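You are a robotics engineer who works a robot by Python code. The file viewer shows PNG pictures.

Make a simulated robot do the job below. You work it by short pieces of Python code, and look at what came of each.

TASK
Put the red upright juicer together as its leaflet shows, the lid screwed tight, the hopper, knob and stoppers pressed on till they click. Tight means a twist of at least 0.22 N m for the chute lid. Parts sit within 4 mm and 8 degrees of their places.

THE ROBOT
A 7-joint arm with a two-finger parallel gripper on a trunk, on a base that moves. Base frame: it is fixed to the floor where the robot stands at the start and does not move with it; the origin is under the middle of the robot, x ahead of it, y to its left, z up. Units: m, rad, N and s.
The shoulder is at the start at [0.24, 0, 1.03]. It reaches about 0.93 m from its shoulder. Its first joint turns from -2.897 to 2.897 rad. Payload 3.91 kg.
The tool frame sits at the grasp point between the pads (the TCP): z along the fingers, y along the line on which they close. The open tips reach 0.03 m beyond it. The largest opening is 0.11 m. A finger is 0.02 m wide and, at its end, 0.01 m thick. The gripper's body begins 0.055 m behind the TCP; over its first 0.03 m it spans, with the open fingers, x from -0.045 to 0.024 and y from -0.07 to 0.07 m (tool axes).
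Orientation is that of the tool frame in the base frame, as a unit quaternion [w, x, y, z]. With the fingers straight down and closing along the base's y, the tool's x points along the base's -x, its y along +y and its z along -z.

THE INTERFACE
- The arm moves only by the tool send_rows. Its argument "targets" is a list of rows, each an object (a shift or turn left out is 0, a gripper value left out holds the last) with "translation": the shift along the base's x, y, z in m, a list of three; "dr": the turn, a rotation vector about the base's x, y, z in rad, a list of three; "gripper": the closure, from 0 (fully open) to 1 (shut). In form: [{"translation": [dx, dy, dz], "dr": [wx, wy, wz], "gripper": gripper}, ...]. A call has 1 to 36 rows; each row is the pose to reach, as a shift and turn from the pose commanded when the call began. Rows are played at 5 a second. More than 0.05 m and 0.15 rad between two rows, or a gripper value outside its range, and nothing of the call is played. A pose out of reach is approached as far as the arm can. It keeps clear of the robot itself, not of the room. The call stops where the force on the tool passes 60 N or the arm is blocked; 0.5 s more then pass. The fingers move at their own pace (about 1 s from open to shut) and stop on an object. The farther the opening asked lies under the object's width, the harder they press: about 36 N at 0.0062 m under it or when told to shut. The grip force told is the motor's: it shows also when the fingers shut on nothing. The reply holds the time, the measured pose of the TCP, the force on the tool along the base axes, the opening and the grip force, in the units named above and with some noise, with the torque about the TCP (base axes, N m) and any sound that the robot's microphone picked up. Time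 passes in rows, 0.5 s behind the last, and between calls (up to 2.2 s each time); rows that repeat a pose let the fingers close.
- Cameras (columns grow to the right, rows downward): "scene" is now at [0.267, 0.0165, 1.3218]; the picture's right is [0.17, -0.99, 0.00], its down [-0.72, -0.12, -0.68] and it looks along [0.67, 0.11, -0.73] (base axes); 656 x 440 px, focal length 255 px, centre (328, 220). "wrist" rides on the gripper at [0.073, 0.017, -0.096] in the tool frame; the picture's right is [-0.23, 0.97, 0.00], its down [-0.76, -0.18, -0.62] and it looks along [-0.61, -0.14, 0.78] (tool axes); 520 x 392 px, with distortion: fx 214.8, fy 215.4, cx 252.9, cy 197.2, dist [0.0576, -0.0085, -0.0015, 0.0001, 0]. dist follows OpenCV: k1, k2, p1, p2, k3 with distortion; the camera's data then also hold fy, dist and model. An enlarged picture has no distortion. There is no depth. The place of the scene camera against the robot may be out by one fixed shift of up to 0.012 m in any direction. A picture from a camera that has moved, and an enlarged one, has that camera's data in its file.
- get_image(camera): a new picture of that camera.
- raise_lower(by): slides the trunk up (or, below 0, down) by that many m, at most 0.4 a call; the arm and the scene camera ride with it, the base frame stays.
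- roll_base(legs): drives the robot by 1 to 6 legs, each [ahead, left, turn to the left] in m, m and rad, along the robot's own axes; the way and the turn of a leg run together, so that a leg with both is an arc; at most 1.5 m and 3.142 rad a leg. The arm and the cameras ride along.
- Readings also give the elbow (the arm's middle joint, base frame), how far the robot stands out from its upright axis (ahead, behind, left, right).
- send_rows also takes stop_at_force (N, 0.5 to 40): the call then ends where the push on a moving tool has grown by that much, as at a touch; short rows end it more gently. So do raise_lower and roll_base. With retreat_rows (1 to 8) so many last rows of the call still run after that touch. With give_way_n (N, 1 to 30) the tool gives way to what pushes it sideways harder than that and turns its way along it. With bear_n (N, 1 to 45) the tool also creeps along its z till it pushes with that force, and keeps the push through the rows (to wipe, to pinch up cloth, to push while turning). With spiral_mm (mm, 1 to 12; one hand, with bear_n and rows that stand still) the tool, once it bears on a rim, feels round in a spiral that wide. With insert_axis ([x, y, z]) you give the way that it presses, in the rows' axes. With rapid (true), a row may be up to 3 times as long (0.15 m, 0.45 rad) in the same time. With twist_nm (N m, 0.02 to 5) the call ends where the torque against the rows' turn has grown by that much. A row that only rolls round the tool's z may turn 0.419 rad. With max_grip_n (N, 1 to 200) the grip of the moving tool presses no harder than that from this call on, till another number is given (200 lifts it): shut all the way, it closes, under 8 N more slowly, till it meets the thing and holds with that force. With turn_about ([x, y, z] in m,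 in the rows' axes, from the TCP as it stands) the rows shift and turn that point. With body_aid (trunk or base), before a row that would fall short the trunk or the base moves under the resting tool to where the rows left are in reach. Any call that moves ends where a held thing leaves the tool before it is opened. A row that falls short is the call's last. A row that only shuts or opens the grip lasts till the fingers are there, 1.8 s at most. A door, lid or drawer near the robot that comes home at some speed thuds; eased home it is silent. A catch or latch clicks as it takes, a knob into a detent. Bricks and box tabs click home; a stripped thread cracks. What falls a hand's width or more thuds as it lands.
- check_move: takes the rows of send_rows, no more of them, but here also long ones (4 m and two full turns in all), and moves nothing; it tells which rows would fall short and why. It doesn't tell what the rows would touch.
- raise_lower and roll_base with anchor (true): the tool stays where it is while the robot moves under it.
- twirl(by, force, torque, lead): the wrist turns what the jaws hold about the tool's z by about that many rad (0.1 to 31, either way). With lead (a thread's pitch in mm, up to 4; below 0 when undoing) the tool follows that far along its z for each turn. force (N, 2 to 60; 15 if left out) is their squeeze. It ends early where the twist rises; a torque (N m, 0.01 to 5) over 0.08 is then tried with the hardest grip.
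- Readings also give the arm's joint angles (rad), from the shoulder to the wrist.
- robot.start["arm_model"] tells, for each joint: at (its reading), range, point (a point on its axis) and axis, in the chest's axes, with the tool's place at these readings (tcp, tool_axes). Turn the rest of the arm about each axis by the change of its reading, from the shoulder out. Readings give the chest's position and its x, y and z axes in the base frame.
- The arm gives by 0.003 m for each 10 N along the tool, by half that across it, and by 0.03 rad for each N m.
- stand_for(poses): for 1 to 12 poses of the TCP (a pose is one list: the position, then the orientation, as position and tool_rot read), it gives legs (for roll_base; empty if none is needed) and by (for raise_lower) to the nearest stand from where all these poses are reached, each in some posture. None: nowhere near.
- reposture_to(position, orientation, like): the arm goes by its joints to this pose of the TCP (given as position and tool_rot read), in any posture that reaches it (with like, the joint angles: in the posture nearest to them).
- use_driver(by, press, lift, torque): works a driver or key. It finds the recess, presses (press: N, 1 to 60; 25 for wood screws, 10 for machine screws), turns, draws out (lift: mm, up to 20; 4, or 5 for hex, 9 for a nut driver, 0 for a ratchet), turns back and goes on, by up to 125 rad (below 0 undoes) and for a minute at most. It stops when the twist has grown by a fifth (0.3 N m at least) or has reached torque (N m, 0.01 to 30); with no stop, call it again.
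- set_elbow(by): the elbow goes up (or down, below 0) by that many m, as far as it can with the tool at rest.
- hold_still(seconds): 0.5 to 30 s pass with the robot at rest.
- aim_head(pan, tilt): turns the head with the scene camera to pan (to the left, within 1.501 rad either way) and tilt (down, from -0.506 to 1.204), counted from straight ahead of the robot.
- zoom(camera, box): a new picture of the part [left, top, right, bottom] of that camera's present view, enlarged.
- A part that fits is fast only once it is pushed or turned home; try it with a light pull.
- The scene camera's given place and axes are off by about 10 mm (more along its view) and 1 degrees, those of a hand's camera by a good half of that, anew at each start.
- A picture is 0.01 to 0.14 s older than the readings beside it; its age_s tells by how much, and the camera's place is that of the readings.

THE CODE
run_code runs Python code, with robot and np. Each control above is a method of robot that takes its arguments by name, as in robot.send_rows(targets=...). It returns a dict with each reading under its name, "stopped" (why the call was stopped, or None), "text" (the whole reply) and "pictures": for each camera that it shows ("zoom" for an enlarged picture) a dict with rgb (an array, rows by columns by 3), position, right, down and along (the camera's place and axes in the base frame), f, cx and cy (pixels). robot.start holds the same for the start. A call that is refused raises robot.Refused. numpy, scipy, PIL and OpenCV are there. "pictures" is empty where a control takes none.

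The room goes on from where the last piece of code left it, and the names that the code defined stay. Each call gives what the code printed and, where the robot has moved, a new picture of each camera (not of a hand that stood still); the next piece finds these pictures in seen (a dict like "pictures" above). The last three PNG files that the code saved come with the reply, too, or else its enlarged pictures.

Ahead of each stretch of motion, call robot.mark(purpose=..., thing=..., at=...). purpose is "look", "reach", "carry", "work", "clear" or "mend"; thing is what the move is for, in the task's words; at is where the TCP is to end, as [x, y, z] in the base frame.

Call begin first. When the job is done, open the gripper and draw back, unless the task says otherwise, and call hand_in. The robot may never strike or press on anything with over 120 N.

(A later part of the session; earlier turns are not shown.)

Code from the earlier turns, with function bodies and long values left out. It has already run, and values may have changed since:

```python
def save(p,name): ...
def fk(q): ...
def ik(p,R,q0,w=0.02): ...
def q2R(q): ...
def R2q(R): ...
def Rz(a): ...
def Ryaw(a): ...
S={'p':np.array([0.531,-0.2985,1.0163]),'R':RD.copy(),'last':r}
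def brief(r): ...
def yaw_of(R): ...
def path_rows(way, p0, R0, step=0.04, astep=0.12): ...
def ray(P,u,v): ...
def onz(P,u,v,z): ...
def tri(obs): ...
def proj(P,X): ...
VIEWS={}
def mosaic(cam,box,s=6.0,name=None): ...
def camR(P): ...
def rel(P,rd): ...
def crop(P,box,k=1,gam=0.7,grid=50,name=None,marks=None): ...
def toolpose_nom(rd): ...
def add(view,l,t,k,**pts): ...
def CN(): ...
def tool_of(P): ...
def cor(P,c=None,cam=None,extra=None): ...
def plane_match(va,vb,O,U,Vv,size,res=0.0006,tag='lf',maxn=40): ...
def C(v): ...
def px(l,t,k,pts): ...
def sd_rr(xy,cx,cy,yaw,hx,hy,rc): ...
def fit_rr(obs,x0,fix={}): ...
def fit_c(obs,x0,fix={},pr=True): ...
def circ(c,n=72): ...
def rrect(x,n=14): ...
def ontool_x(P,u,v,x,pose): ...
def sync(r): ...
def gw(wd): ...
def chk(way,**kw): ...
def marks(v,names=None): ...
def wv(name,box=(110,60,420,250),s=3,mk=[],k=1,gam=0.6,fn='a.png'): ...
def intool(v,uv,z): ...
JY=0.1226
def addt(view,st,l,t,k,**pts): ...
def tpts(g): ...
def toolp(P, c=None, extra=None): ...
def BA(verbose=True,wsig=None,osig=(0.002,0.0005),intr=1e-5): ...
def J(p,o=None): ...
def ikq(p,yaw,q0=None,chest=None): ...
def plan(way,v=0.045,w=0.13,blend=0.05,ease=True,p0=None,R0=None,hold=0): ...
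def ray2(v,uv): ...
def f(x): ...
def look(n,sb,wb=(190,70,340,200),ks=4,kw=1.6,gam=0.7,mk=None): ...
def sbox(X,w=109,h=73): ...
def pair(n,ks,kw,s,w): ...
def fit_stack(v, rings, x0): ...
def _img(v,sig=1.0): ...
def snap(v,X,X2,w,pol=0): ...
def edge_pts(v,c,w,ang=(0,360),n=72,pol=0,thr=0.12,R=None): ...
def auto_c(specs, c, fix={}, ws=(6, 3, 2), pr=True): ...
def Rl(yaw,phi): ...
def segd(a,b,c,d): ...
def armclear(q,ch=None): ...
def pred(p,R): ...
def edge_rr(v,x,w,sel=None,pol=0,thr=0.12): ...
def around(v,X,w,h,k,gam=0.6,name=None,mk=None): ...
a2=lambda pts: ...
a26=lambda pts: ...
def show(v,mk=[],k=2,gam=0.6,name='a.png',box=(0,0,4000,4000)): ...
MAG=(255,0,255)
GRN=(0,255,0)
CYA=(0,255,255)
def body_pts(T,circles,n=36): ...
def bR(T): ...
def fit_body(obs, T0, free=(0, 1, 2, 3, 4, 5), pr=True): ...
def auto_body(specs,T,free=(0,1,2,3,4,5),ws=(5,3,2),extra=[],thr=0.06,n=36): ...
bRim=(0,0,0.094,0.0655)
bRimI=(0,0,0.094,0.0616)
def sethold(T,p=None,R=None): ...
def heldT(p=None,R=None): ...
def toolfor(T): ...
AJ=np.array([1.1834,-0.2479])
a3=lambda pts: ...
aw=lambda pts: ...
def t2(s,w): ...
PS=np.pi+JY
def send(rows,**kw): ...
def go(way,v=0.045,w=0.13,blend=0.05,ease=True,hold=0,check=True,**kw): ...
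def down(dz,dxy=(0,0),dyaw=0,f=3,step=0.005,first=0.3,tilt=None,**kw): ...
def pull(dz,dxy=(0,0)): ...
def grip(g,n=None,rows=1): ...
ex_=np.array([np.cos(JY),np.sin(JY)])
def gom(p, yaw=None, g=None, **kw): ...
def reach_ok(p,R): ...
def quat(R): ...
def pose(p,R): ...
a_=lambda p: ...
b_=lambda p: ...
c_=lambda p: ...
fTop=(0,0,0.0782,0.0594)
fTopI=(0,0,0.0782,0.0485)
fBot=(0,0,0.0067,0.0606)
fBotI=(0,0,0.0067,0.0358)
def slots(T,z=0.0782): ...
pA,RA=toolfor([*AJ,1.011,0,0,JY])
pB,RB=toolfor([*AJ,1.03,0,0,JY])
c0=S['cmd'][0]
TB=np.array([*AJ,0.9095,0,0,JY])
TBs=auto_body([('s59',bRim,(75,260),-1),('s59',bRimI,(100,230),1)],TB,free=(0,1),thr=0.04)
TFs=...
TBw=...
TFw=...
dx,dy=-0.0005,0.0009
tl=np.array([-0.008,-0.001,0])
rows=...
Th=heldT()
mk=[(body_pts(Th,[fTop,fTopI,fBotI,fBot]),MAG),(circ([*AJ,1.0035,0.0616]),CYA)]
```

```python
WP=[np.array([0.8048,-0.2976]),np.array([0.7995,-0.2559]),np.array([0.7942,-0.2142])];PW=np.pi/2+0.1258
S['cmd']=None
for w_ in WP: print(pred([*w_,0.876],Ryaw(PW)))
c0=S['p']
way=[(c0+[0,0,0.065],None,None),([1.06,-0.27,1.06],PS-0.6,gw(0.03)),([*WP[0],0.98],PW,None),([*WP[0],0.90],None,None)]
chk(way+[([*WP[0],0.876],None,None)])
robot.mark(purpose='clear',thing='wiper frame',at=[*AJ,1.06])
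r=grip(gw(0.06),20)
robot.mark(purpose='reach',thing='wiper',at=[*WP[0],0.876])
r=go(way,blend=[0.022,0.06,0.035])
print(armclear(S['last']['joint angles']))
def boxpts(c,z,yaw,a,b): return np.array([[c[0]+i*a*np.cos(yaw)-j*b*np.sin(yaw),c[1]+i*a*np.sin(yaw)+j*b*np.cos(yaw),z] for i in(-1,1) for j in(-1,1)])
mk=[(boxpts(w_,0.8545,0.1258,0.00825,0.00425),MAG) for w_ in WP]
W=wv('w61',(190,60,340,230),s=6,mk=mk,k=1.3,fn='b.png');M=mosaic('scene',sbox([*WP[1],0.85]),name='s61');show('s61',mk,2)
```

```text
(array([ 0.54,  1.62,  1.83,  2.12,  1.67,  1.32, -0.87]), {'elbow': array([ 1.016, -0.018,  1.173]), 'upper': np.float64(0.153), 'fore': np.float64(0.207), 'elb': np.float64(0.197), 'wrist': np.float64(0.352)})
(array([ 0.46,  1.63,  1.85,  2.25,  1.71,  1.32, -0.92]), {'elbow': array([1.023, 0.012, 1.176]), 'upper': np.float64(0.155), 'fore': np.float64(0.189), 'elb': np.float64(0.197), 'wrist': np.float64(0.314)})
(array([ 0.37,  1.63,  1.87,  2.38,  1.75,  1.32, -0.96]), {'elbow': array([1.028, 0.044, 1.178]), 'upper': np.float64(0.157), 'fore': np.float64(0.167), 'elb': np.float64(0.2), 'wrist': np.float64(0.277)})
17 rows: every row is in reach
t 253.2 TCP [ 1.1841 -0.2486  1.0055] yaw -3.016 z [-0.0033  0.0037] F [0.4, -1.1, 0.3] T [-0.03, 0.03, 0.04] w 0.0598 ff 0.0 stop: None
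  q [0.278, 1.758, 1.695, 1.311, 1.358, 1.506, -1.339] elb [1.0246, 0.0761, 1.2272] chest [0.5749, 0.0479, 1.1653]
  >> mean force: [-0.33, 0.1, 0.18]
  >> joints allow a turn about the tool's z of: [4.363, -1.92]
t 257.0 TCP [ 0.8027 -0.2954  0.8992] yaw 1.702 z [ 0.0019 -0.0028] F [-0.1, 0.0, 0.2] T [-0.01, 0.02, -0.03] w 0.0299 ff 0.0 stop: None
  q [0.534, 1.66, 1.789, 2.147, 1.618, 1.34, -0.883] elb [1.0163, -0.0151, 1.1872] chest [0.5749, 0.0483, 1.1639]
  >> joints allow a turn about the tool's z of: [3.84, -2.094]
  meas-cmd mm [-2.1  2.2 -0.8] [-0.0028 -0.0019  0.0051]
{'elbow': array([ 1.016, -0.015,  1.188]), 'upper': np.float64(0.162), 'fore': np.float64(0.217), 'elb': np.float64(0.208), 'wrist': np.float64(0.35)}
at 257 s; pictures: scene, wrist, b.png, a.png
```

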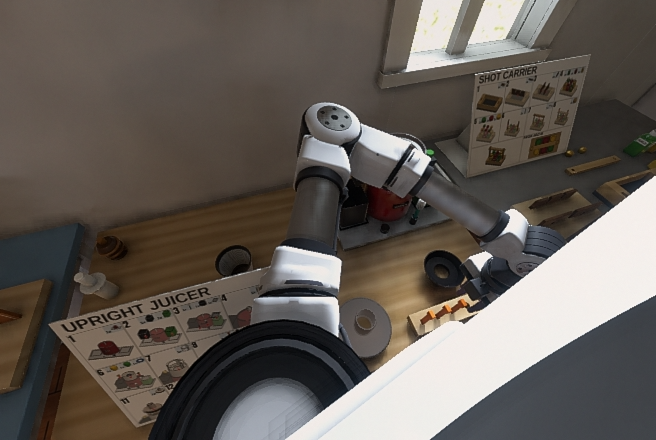

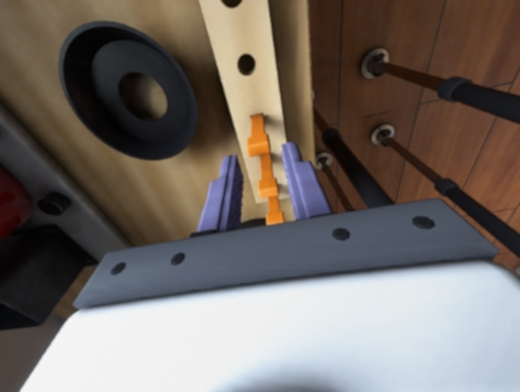

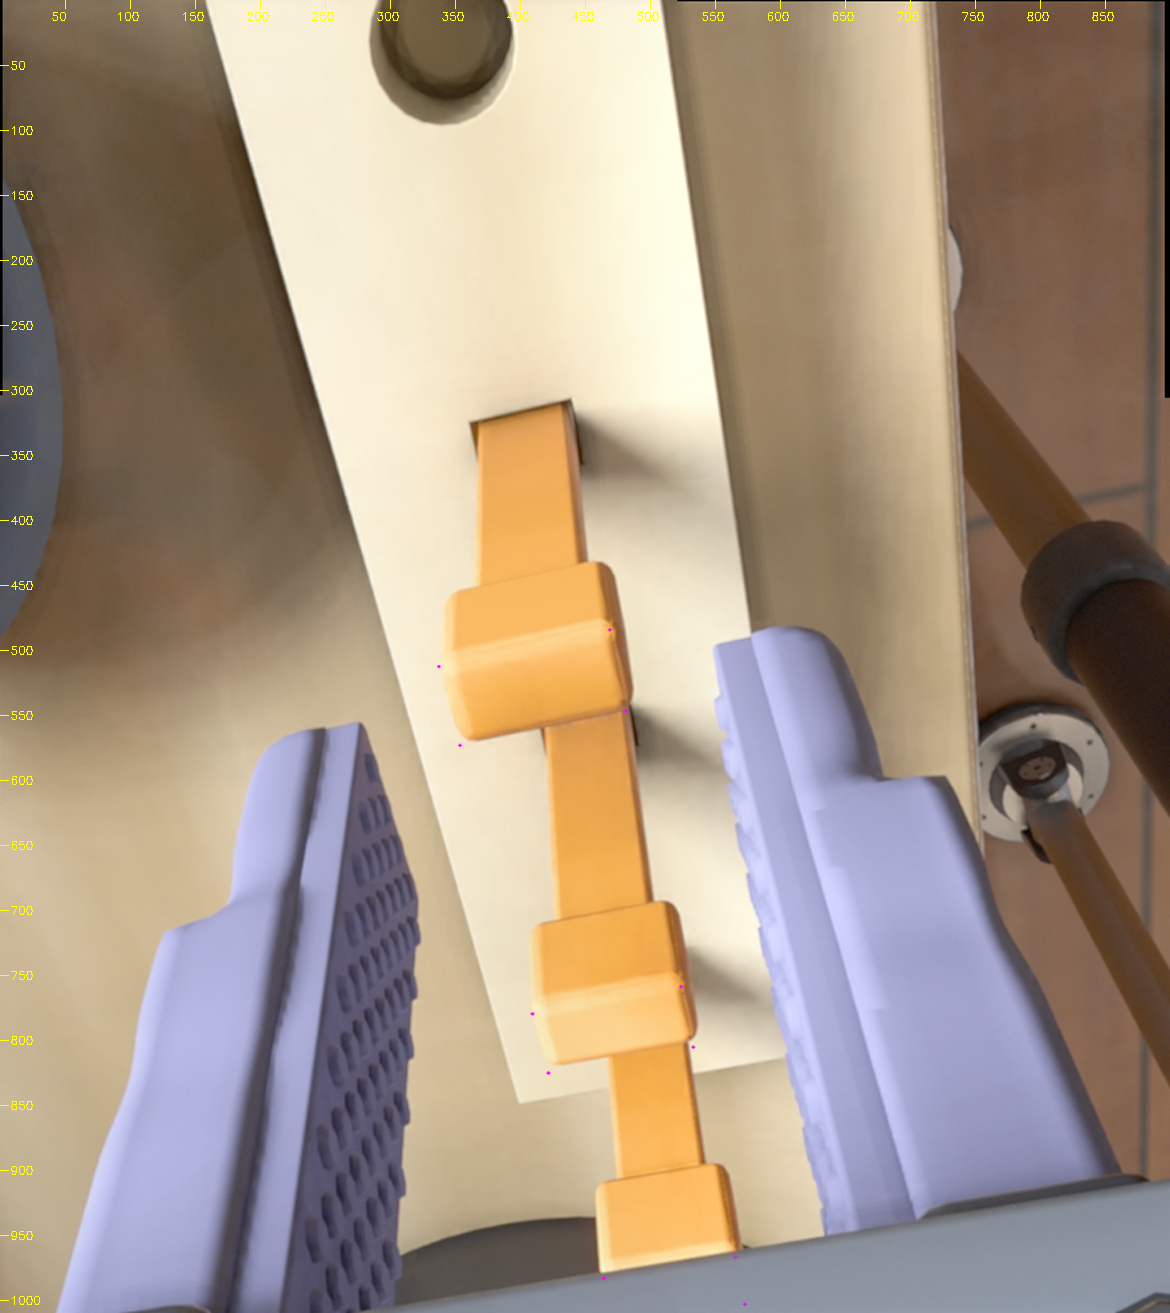

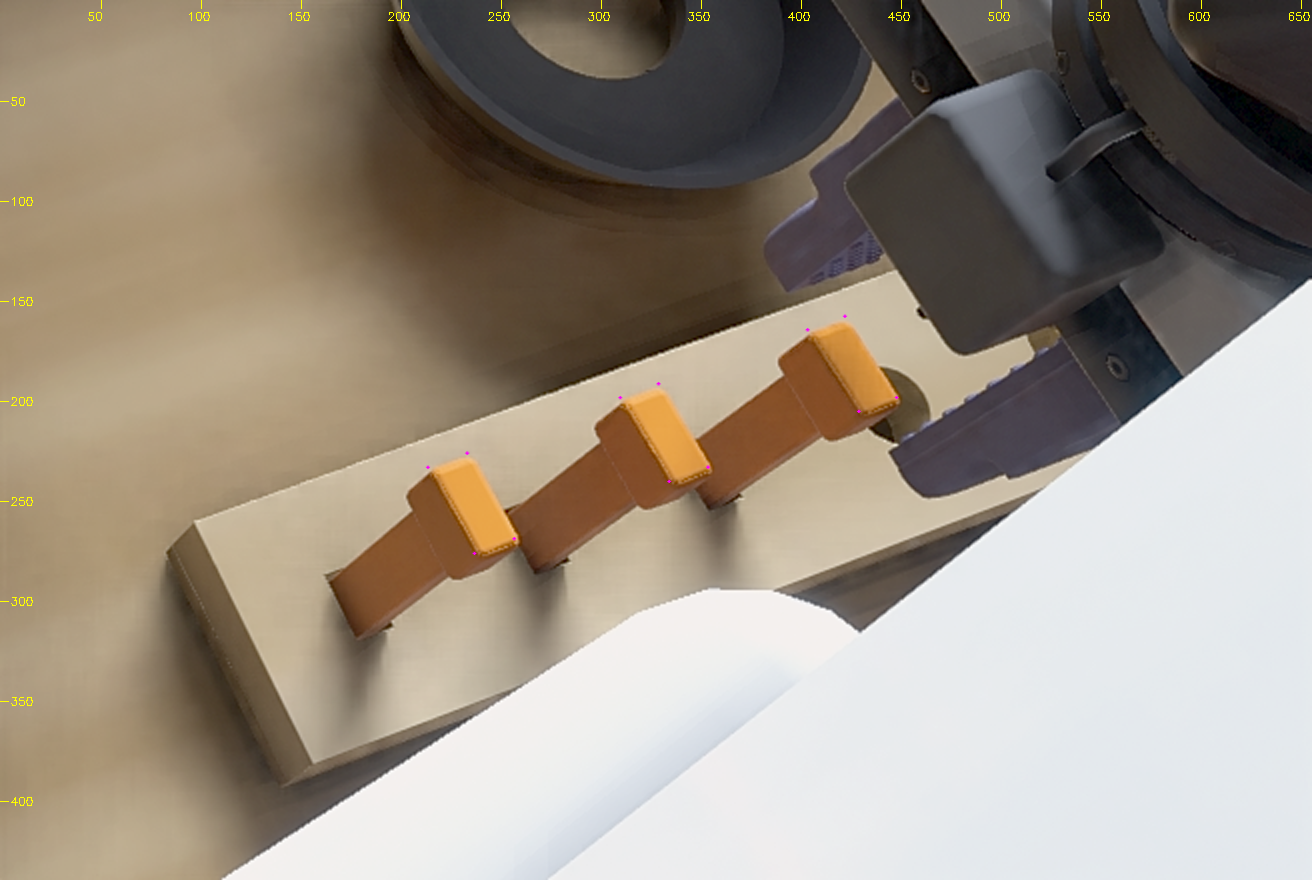

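```python
b_=lambda p:px(0,0,1.3,p);Cw=C('w61')
hc=onz(Cw,*b_([(538,679)])[0],0.8545);print('head centre',hc)
rx=np.array([np.cos(0.1258),np.sin(0.1258),0]);ry=np.array([-np.sin(0.1258),np.cos(0.1258),0])
def onplane(P,uv,p0,n): o,d=ray(P,*uv);return o+d*((p0-o)@n)/(d@n)
for nm,pts,off in (('head bottom edge',[(447,594),(610,560)],0.00425),('shank top',[(481,585),(586,563)],0.0034),('shank at rack',[(478,422),(567,403)],0.0034)):
    Q=[onplane(Cw,uv,hc-off*ry,ry) for uv in b_(pts)];print(nm,[q_.round(4) for q_ in Q],np.linalg.norm(Q[0]-Q[1]).round(4))
Q=[onz(Cw,*uv,0.7825) for uv in b_([(470,422),(572,399),(585,464)])];print('slot',Q[0].round(4),np.linalg.norm(Q[0]-Q[1]),np.linalg.norm(Q[1]-Q[2]))
r=gom([hc[0],hc[1],0.8755],PW,gw(0.026),v=0.012)
r=grip(1.0,25)
W=wv('w62',(200,70,330,200),s=6,k=1.5,fn='b.png');M=mosaic('scene',sbox([*WP[1],0.85]),name='s62');show('s62',[],4,box=(280,50,580,330))
```

```text
head centre [ 0.8042 -0.2985  0.8545]
head bottom edge [array([ 0.8129, -0.3017,  0.8396]), array([ 0.7963, -0.3038,  0.8401])] 0.0168
shank top [array([ 0.8095, -0.3013,  0.837 ]), array([ 0.7986, -0.3026,  0.8374])] 0.011
shank at rack [array([ 0.8104, -0.3012,  0.7834]), array([ 0.7989, -0.3026,  0.7842])] 0.0116
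slot [ 0.8114 -0.301   0.7825] 0.013345399887110159 0.008468031178276764
t 257.8 TCP [ 0.8034 -0.2986  0.8756] yaw 1.702 z [ 0.0031 -0.0033] F [0.0, -0.1, 0.3] T [-0.03, 0.01, 0.02] w 0.026 ff 0.1 stop: None
  q [0.552, 1.63, 1.836, 2.122, 1.663, 1.314, -0.883] elb [1.0177, -0.0196, 1.173] chest [0.5749, 0.0483, 1.1639]
  >> joints allow a turn about the tool's z of: [3.84, -2.094]
  meas-cmd mm [-2.9  2.1 -0.8] [-0.0033 -0.003   0.005 ]
t 259.4 TCP [ 0.8034 -0.2986  0.8757] yaw 1.702 z [ 0.003  -0.0034] F [0.2, -0.2, 1.0] T [0.03, -0.05, 0.0] w 0.0172 ff 20.9 stop: None
  q [0.552, 1.628, 1.836, 2.122, 1.663, 1.314, -0.883] elb [1.0177, -0.0196, 1.173] chest [0.5749, 0.0483, 1.1639]
  >> mean force: [-0.06, -0.03, 0.22]
  >> joints allow a turn about the tool's z of: [3.84, -2.094]
at 259 s; pictures: scene, wrist, b.png, a.png
```

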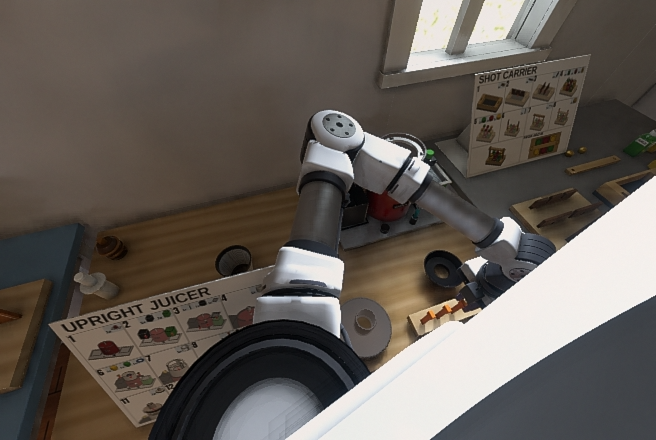

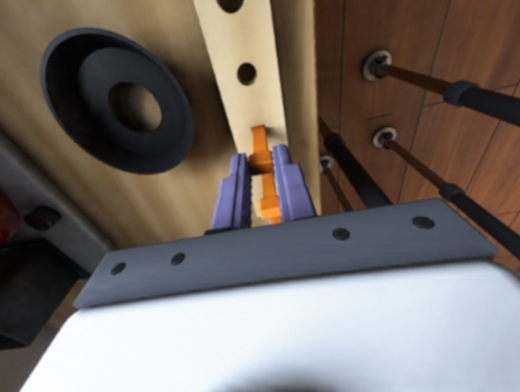

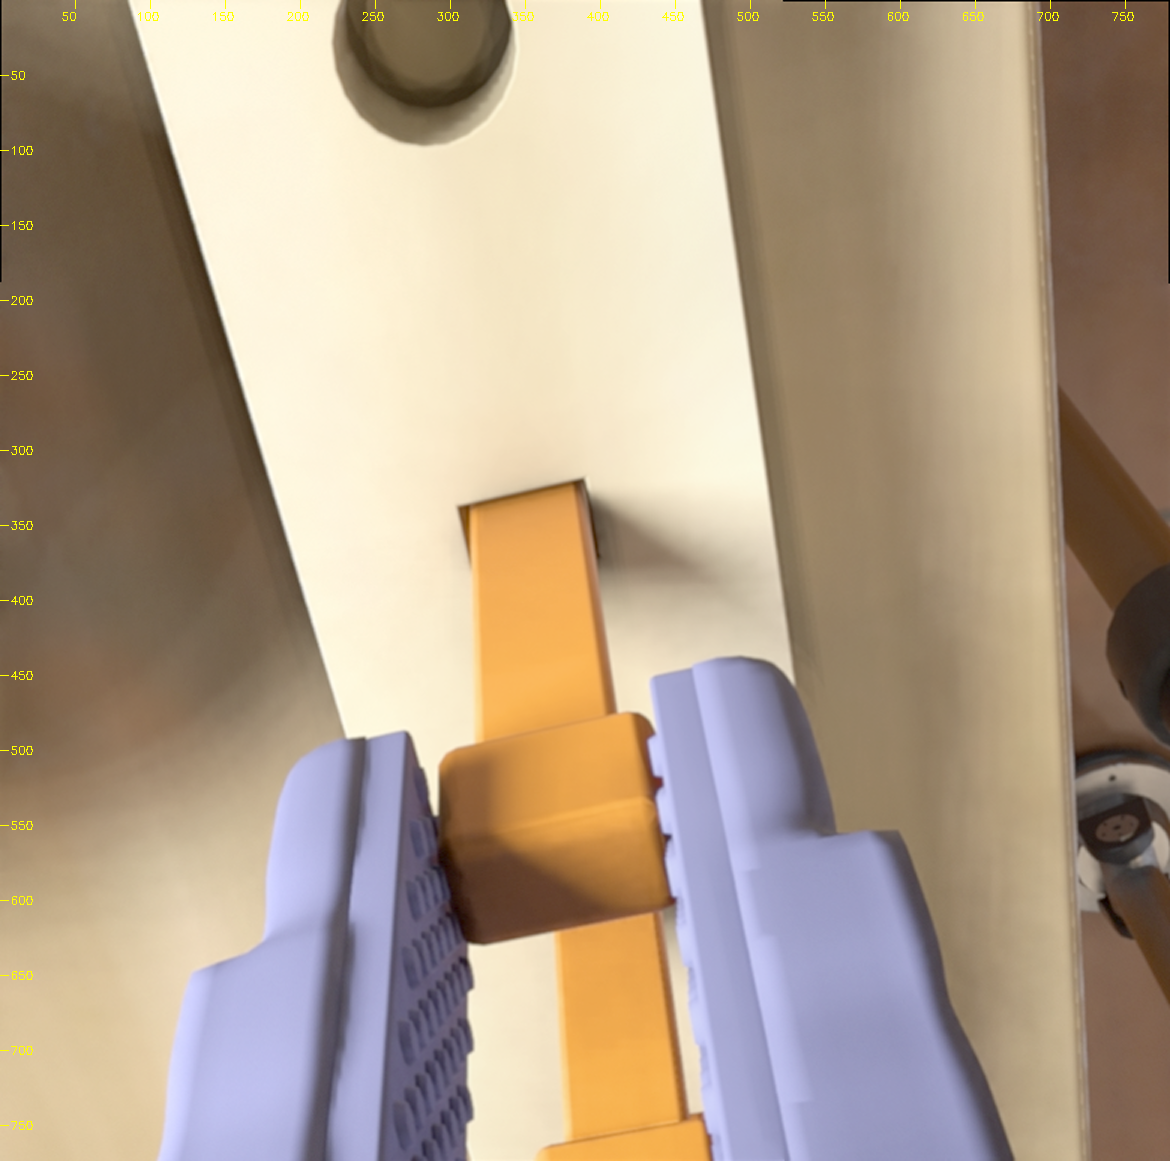

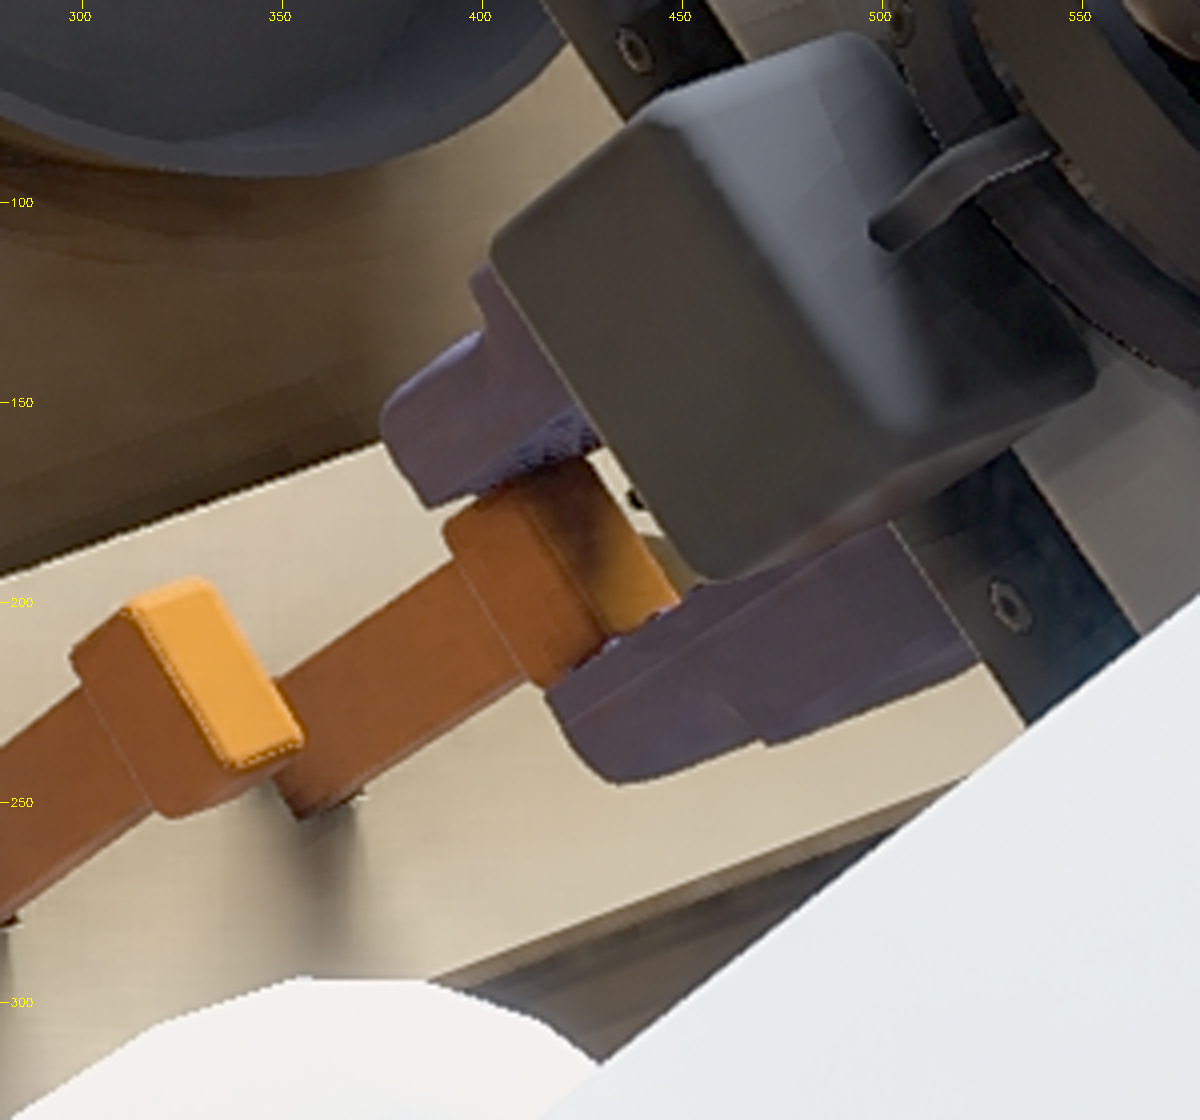

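```python
FJ=np.array([1.1838,-0.248])
def slotc(k): a=JY+k*2*np.pi/3;return FJ+0.0545*np.array([np.cos(a),np.sin(a)])
SB=slotc(0)
robot.mark(purpose='carry',thing='wiper',at=[*SB,1.037])
c0=S['cmd'][0]
r=go([(c0+[0,0,0.045],None,None),(c0+[0,0,0.13],None,None),([1.07,-0.25,1.14],0.6,None),([*SB,1.138],JY,None),([*SB,1.123],None,None)],v=0.04,blend=[0.0,0.06,0.06,0.012])
TFJ=np.array([*FJ,0.9138,0,0,JY]);mk=[(slots(TFJ),GRN)]
W=wv('w63',(200,70,330,200),s=6,mk=mk,k=1.5,fn='b.png');M=mosaic('scene',sbox([*SB,1.03]),name='s63');show('s63',mk,2.4)
```

```text
t 263.4 TCP [ 1.2355 -0.2407  1.1227] yaw 0.129 z [-0.0024 -0.0001] F [-0.1, 0.4, 0.3] T [-0.04, 0.04, 0.04] w 0.0172 ff 22.2 stop: None
  q [0.391, 1.78, 1.45, 0.942, 1.466, 1.791, 2.011] elb [1.0189, 0.0343, 1.2447] chest [0.5754, 0.0491, 1.1662]
  >> joints allow a turn about the tool's z of: [0.873, -5.061]
  meas-cmd mm [-2.4  0.7 -0.3] [-0.0001  0.0024  0.006 ]
at 263 s; pictures: scene, wrist, b.png, a.png
```

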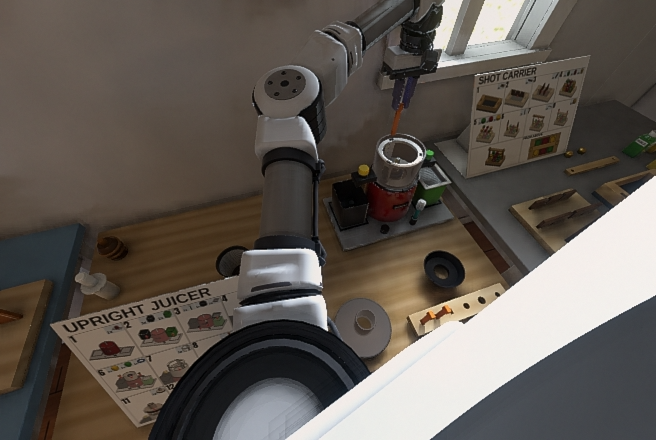

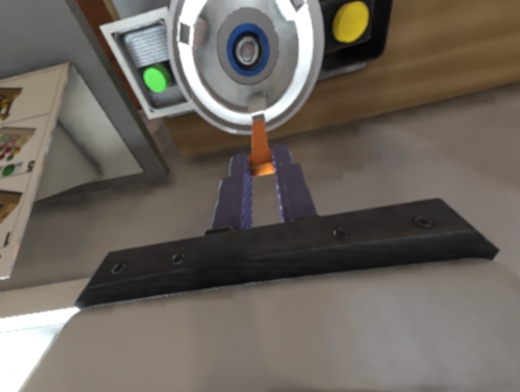

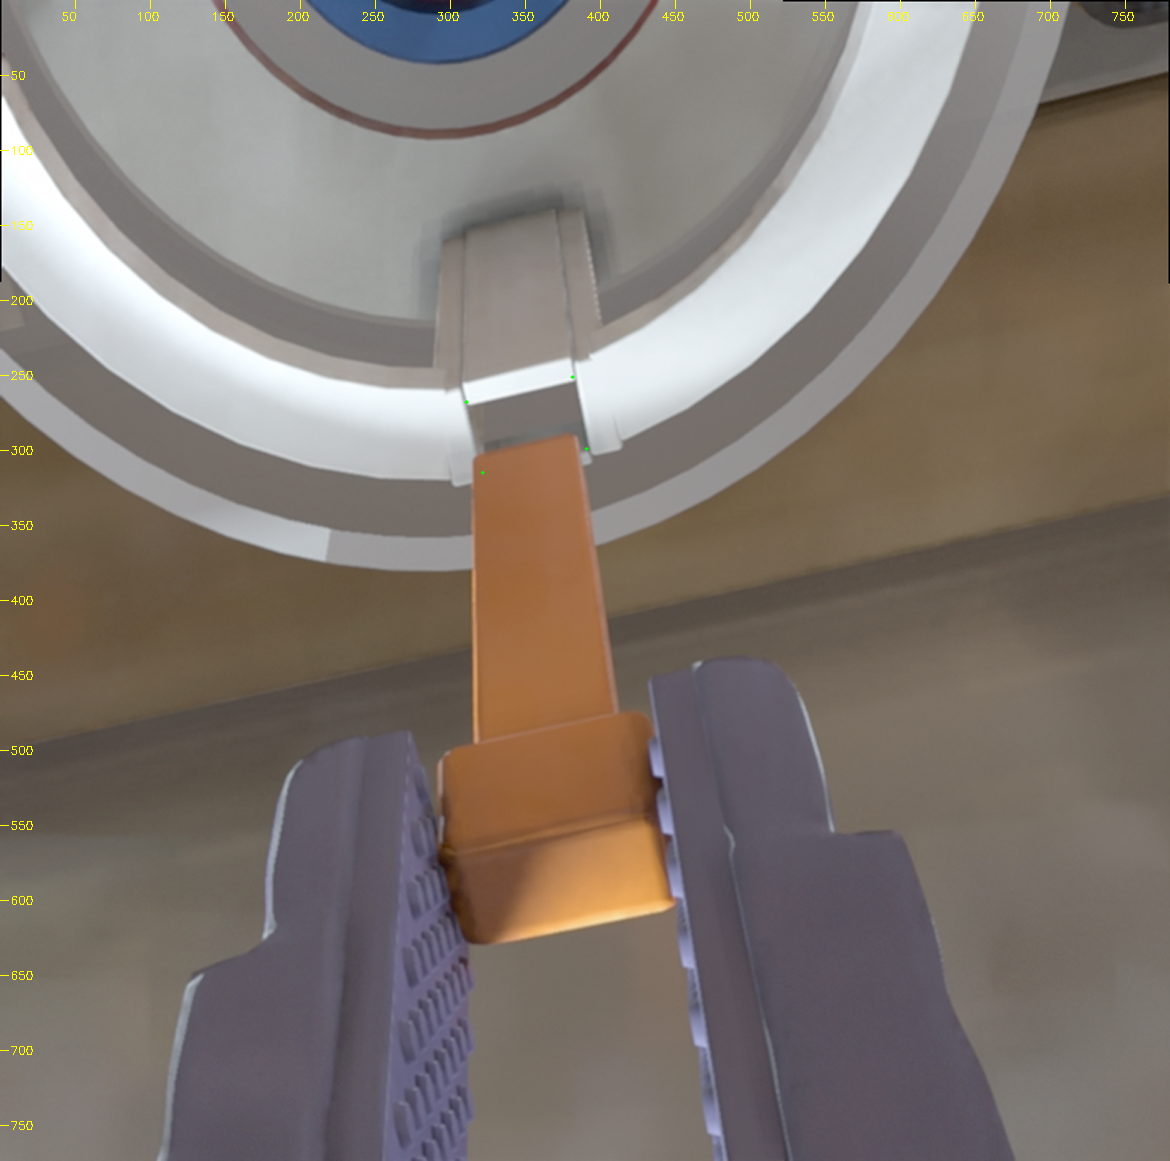

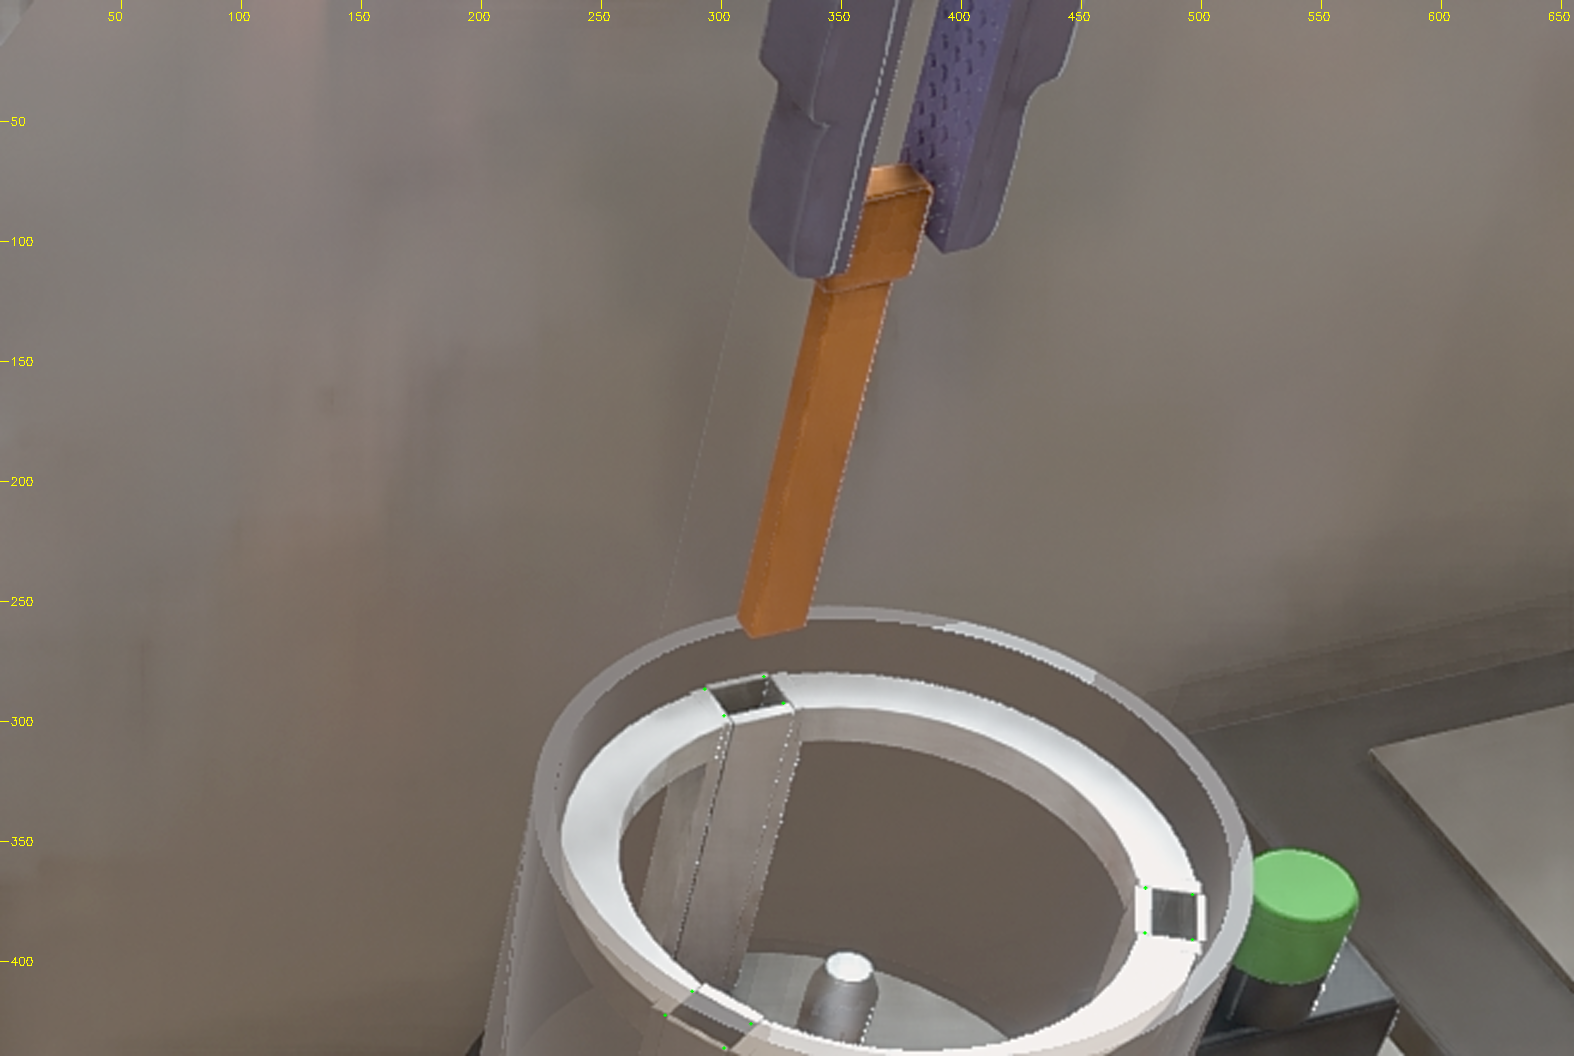

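```python
crop(VIEWS['s63'],[280,240,360,310],14,0.7,name='a.png',grid=10);crop(VIEWS['w63'],[290,225,420,335],9,0.8,name='b.png',grid=10);
```

```text
at 263 s; pictures: a.png, b.png
```

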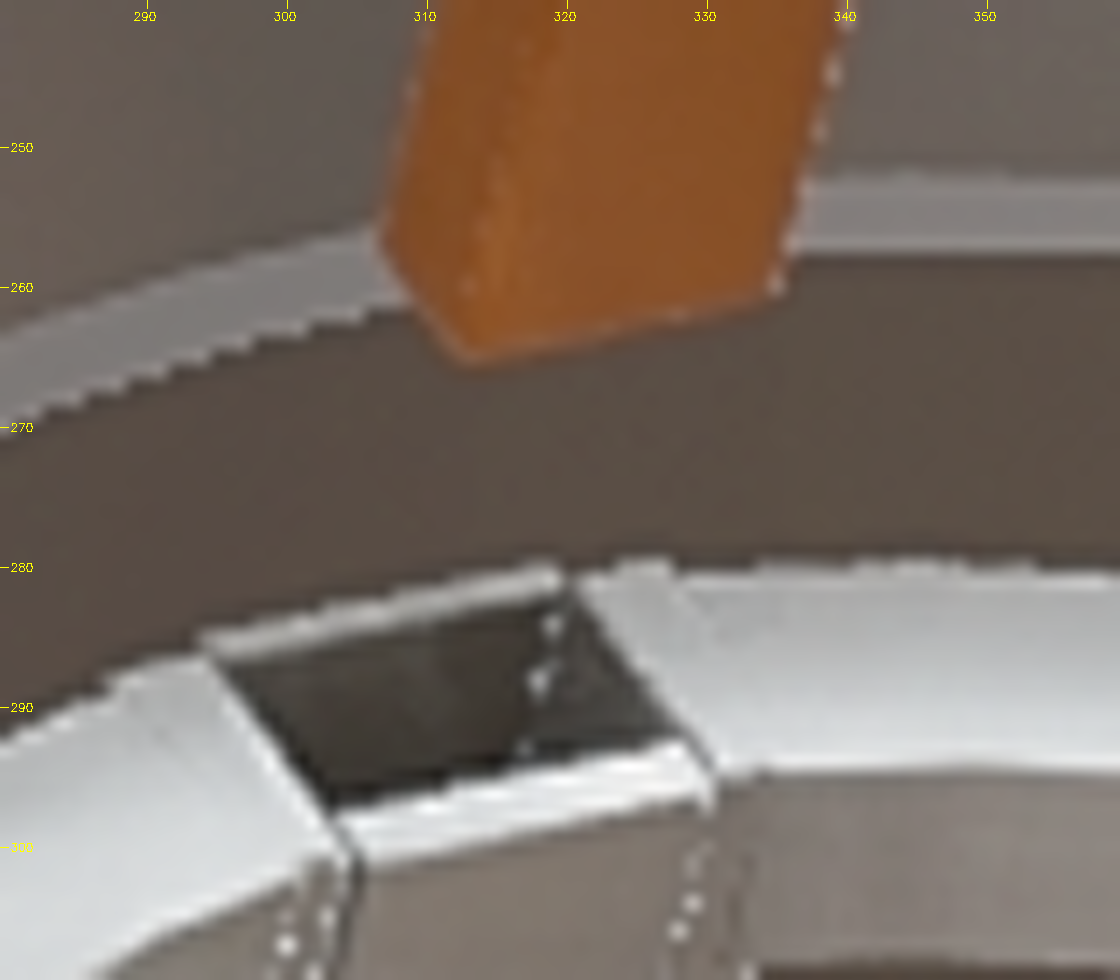

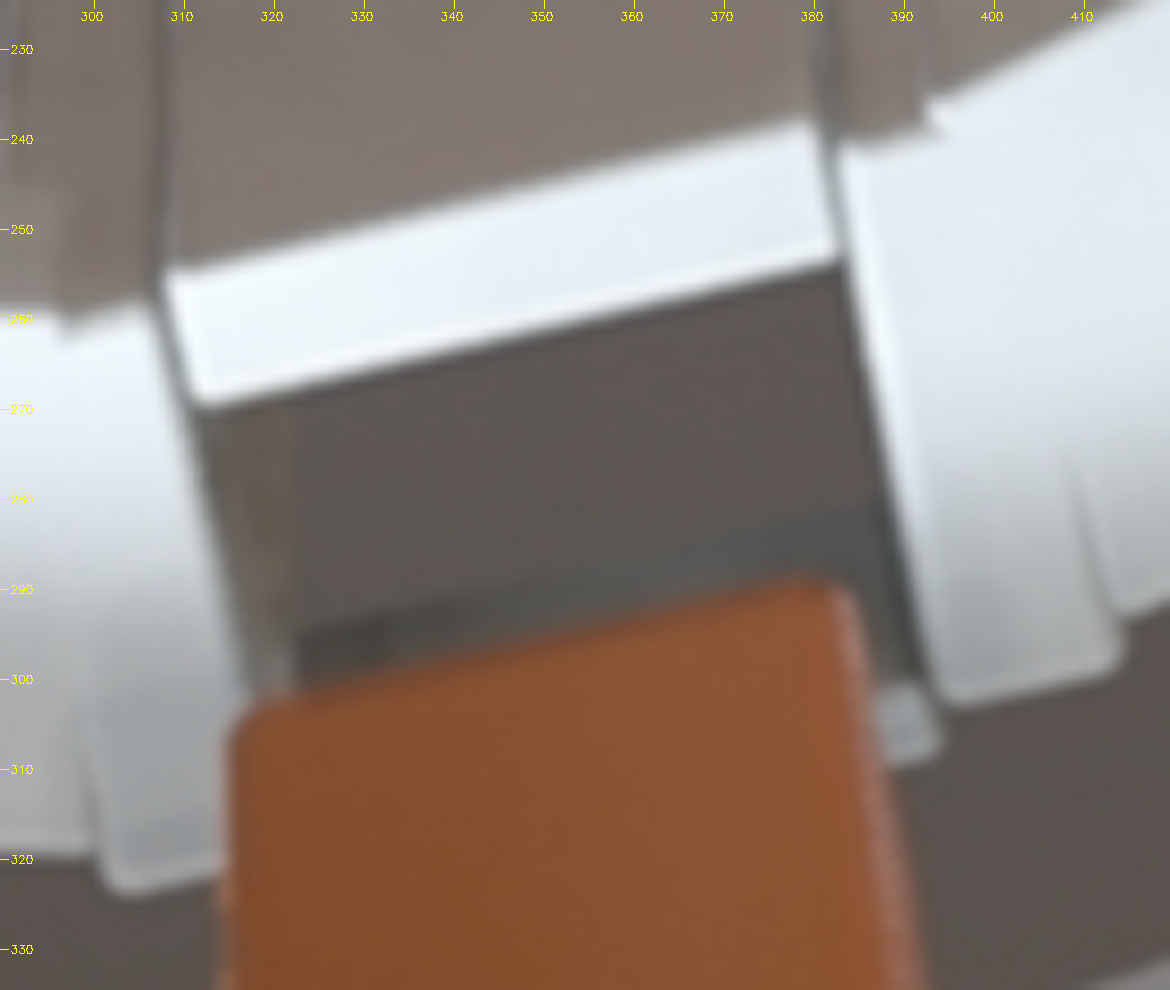

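```python
a_=lambda p:px(280,240,14,[p])[0];b_=lambda p:px(290,225,9,[p])[0]
def T2(n,s,w): x,e=tri([(C('s%s'%n),*s),(C('w%s'%n),*w)]);return x
tipL=T2(63,a_((468,368)),b_((853,565)));tipR=T2(63,a_((782,300)),b_((224,712)))
slL=T2(63,a_((333,813)),b_((845,260)));slR=T2(63,a_((682,738)),b_((192,410)))
for nm,X in (('tipL',tipL),('tipR',tipR),('slL',slL),('slR',slR)): print(nm,J(X,FJ).round(2),X[2].round(4))
print('tip back-left',J(onz(C('s63'),*a_((374,243)),tipL[2]),FJ).round(2),'slot back',J(onz(C('s63'),*a_((214,660)),slL[2]),FJ).round(2),J(onz(C('s63'),*a_((572,588)),slL[2]),FJ).round(2))
print('TCP',J(S['p'],FJ).round(2),S['p'][2])
hb_=T2(63,px(0,0,2.4,[(911,279)])[0],px(0,0,1.5,[(438,752)])[0]);print('head bottom right',J(hb_,FJ).round(2),hb_[2])
# in-hand line of the shank, from the picture taken in the rack
print('rack',intool('w62',px(0,0,1.5,[(521,496)])[0],0.8757-0.7825),'tip in tool',S['R'].T@((tipL+tipR)/2-S['p']))
```

```text
tipL [49.97  5.5 ] 1.0101
tipR [50.27 -6.28] 1.0097
slL [50.06  6.19] 0.9925
slR [50.13 -6.87] 0.9923
tip back-left [56.03  5.03] slot back [57.96  6.04] [57.78 -7.16]
TCP [52.17  0.97] 1.1227133237615516
head bottom right [49.54 -8.74] 1.08176073518543
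rack [ 0.0025 -0.0012  0.0932] tip in tool [ 0.0018 -0.0014  0.1128]
at 263 s; pictures: none, as the robot has not moved
```

```python
def slide(dz,dxy,f=3,pre=(0.002,0.004),step=0.005,dr=(0,0,0)):
    zs_=list(pre)+list(np.linspace(pre[-1],dz,int(np.ceil((dz-pre[-1])/step))+1)[1:])
    rows=[{'translation':[dxy[0]*(0.6 if i==0 else 1),dxy[1]*(0.6 if i==0 else 1),-z],'dr':[a*(0.6 if i==0 else 1) for a in dr]} for i,z in enumerate(zs_)]
    return send(rows,stop_at_force=f)
robot.mark(purpose='work',thing='wiper',at=[*SB,1.036])
r=slide(1.1227-1.036,0.0008*ex_,pre=(0.003,0.007))
W=wv('w64',(200,70,330,200),s=6,k=1.5,fn='b.png');M=mosaic('scene',sbox([*SB,1.0]),name='s64');show('s64',[],5,box=(210,100,490,320))
```

```text
t 267.4 TCP [ 1.2343 -0.2395  1.0357] yaw 0.131 z [-0.0025  0.0003] F [0.4, 0.0, 0.3] T [0.0, 0.02, 0.01] w 0.0172 ff 21.6 stop: None
  q [0.342, 1.667, 1.508, 1.056, 1.517, 1.672, 1.965] elb [1.0254, 0.055, 1.2024] chest [0.5753, 0.0489, 1.1662]
  >> joints allow a turn about the tool's z of: [0.873, -4.887]
  meas-cmd mm [-4.4  1.8 -0.6] [0.0004 0.0025 0.0083]
at 267 s; pictures: scene, wrist, b.png, a.png
```

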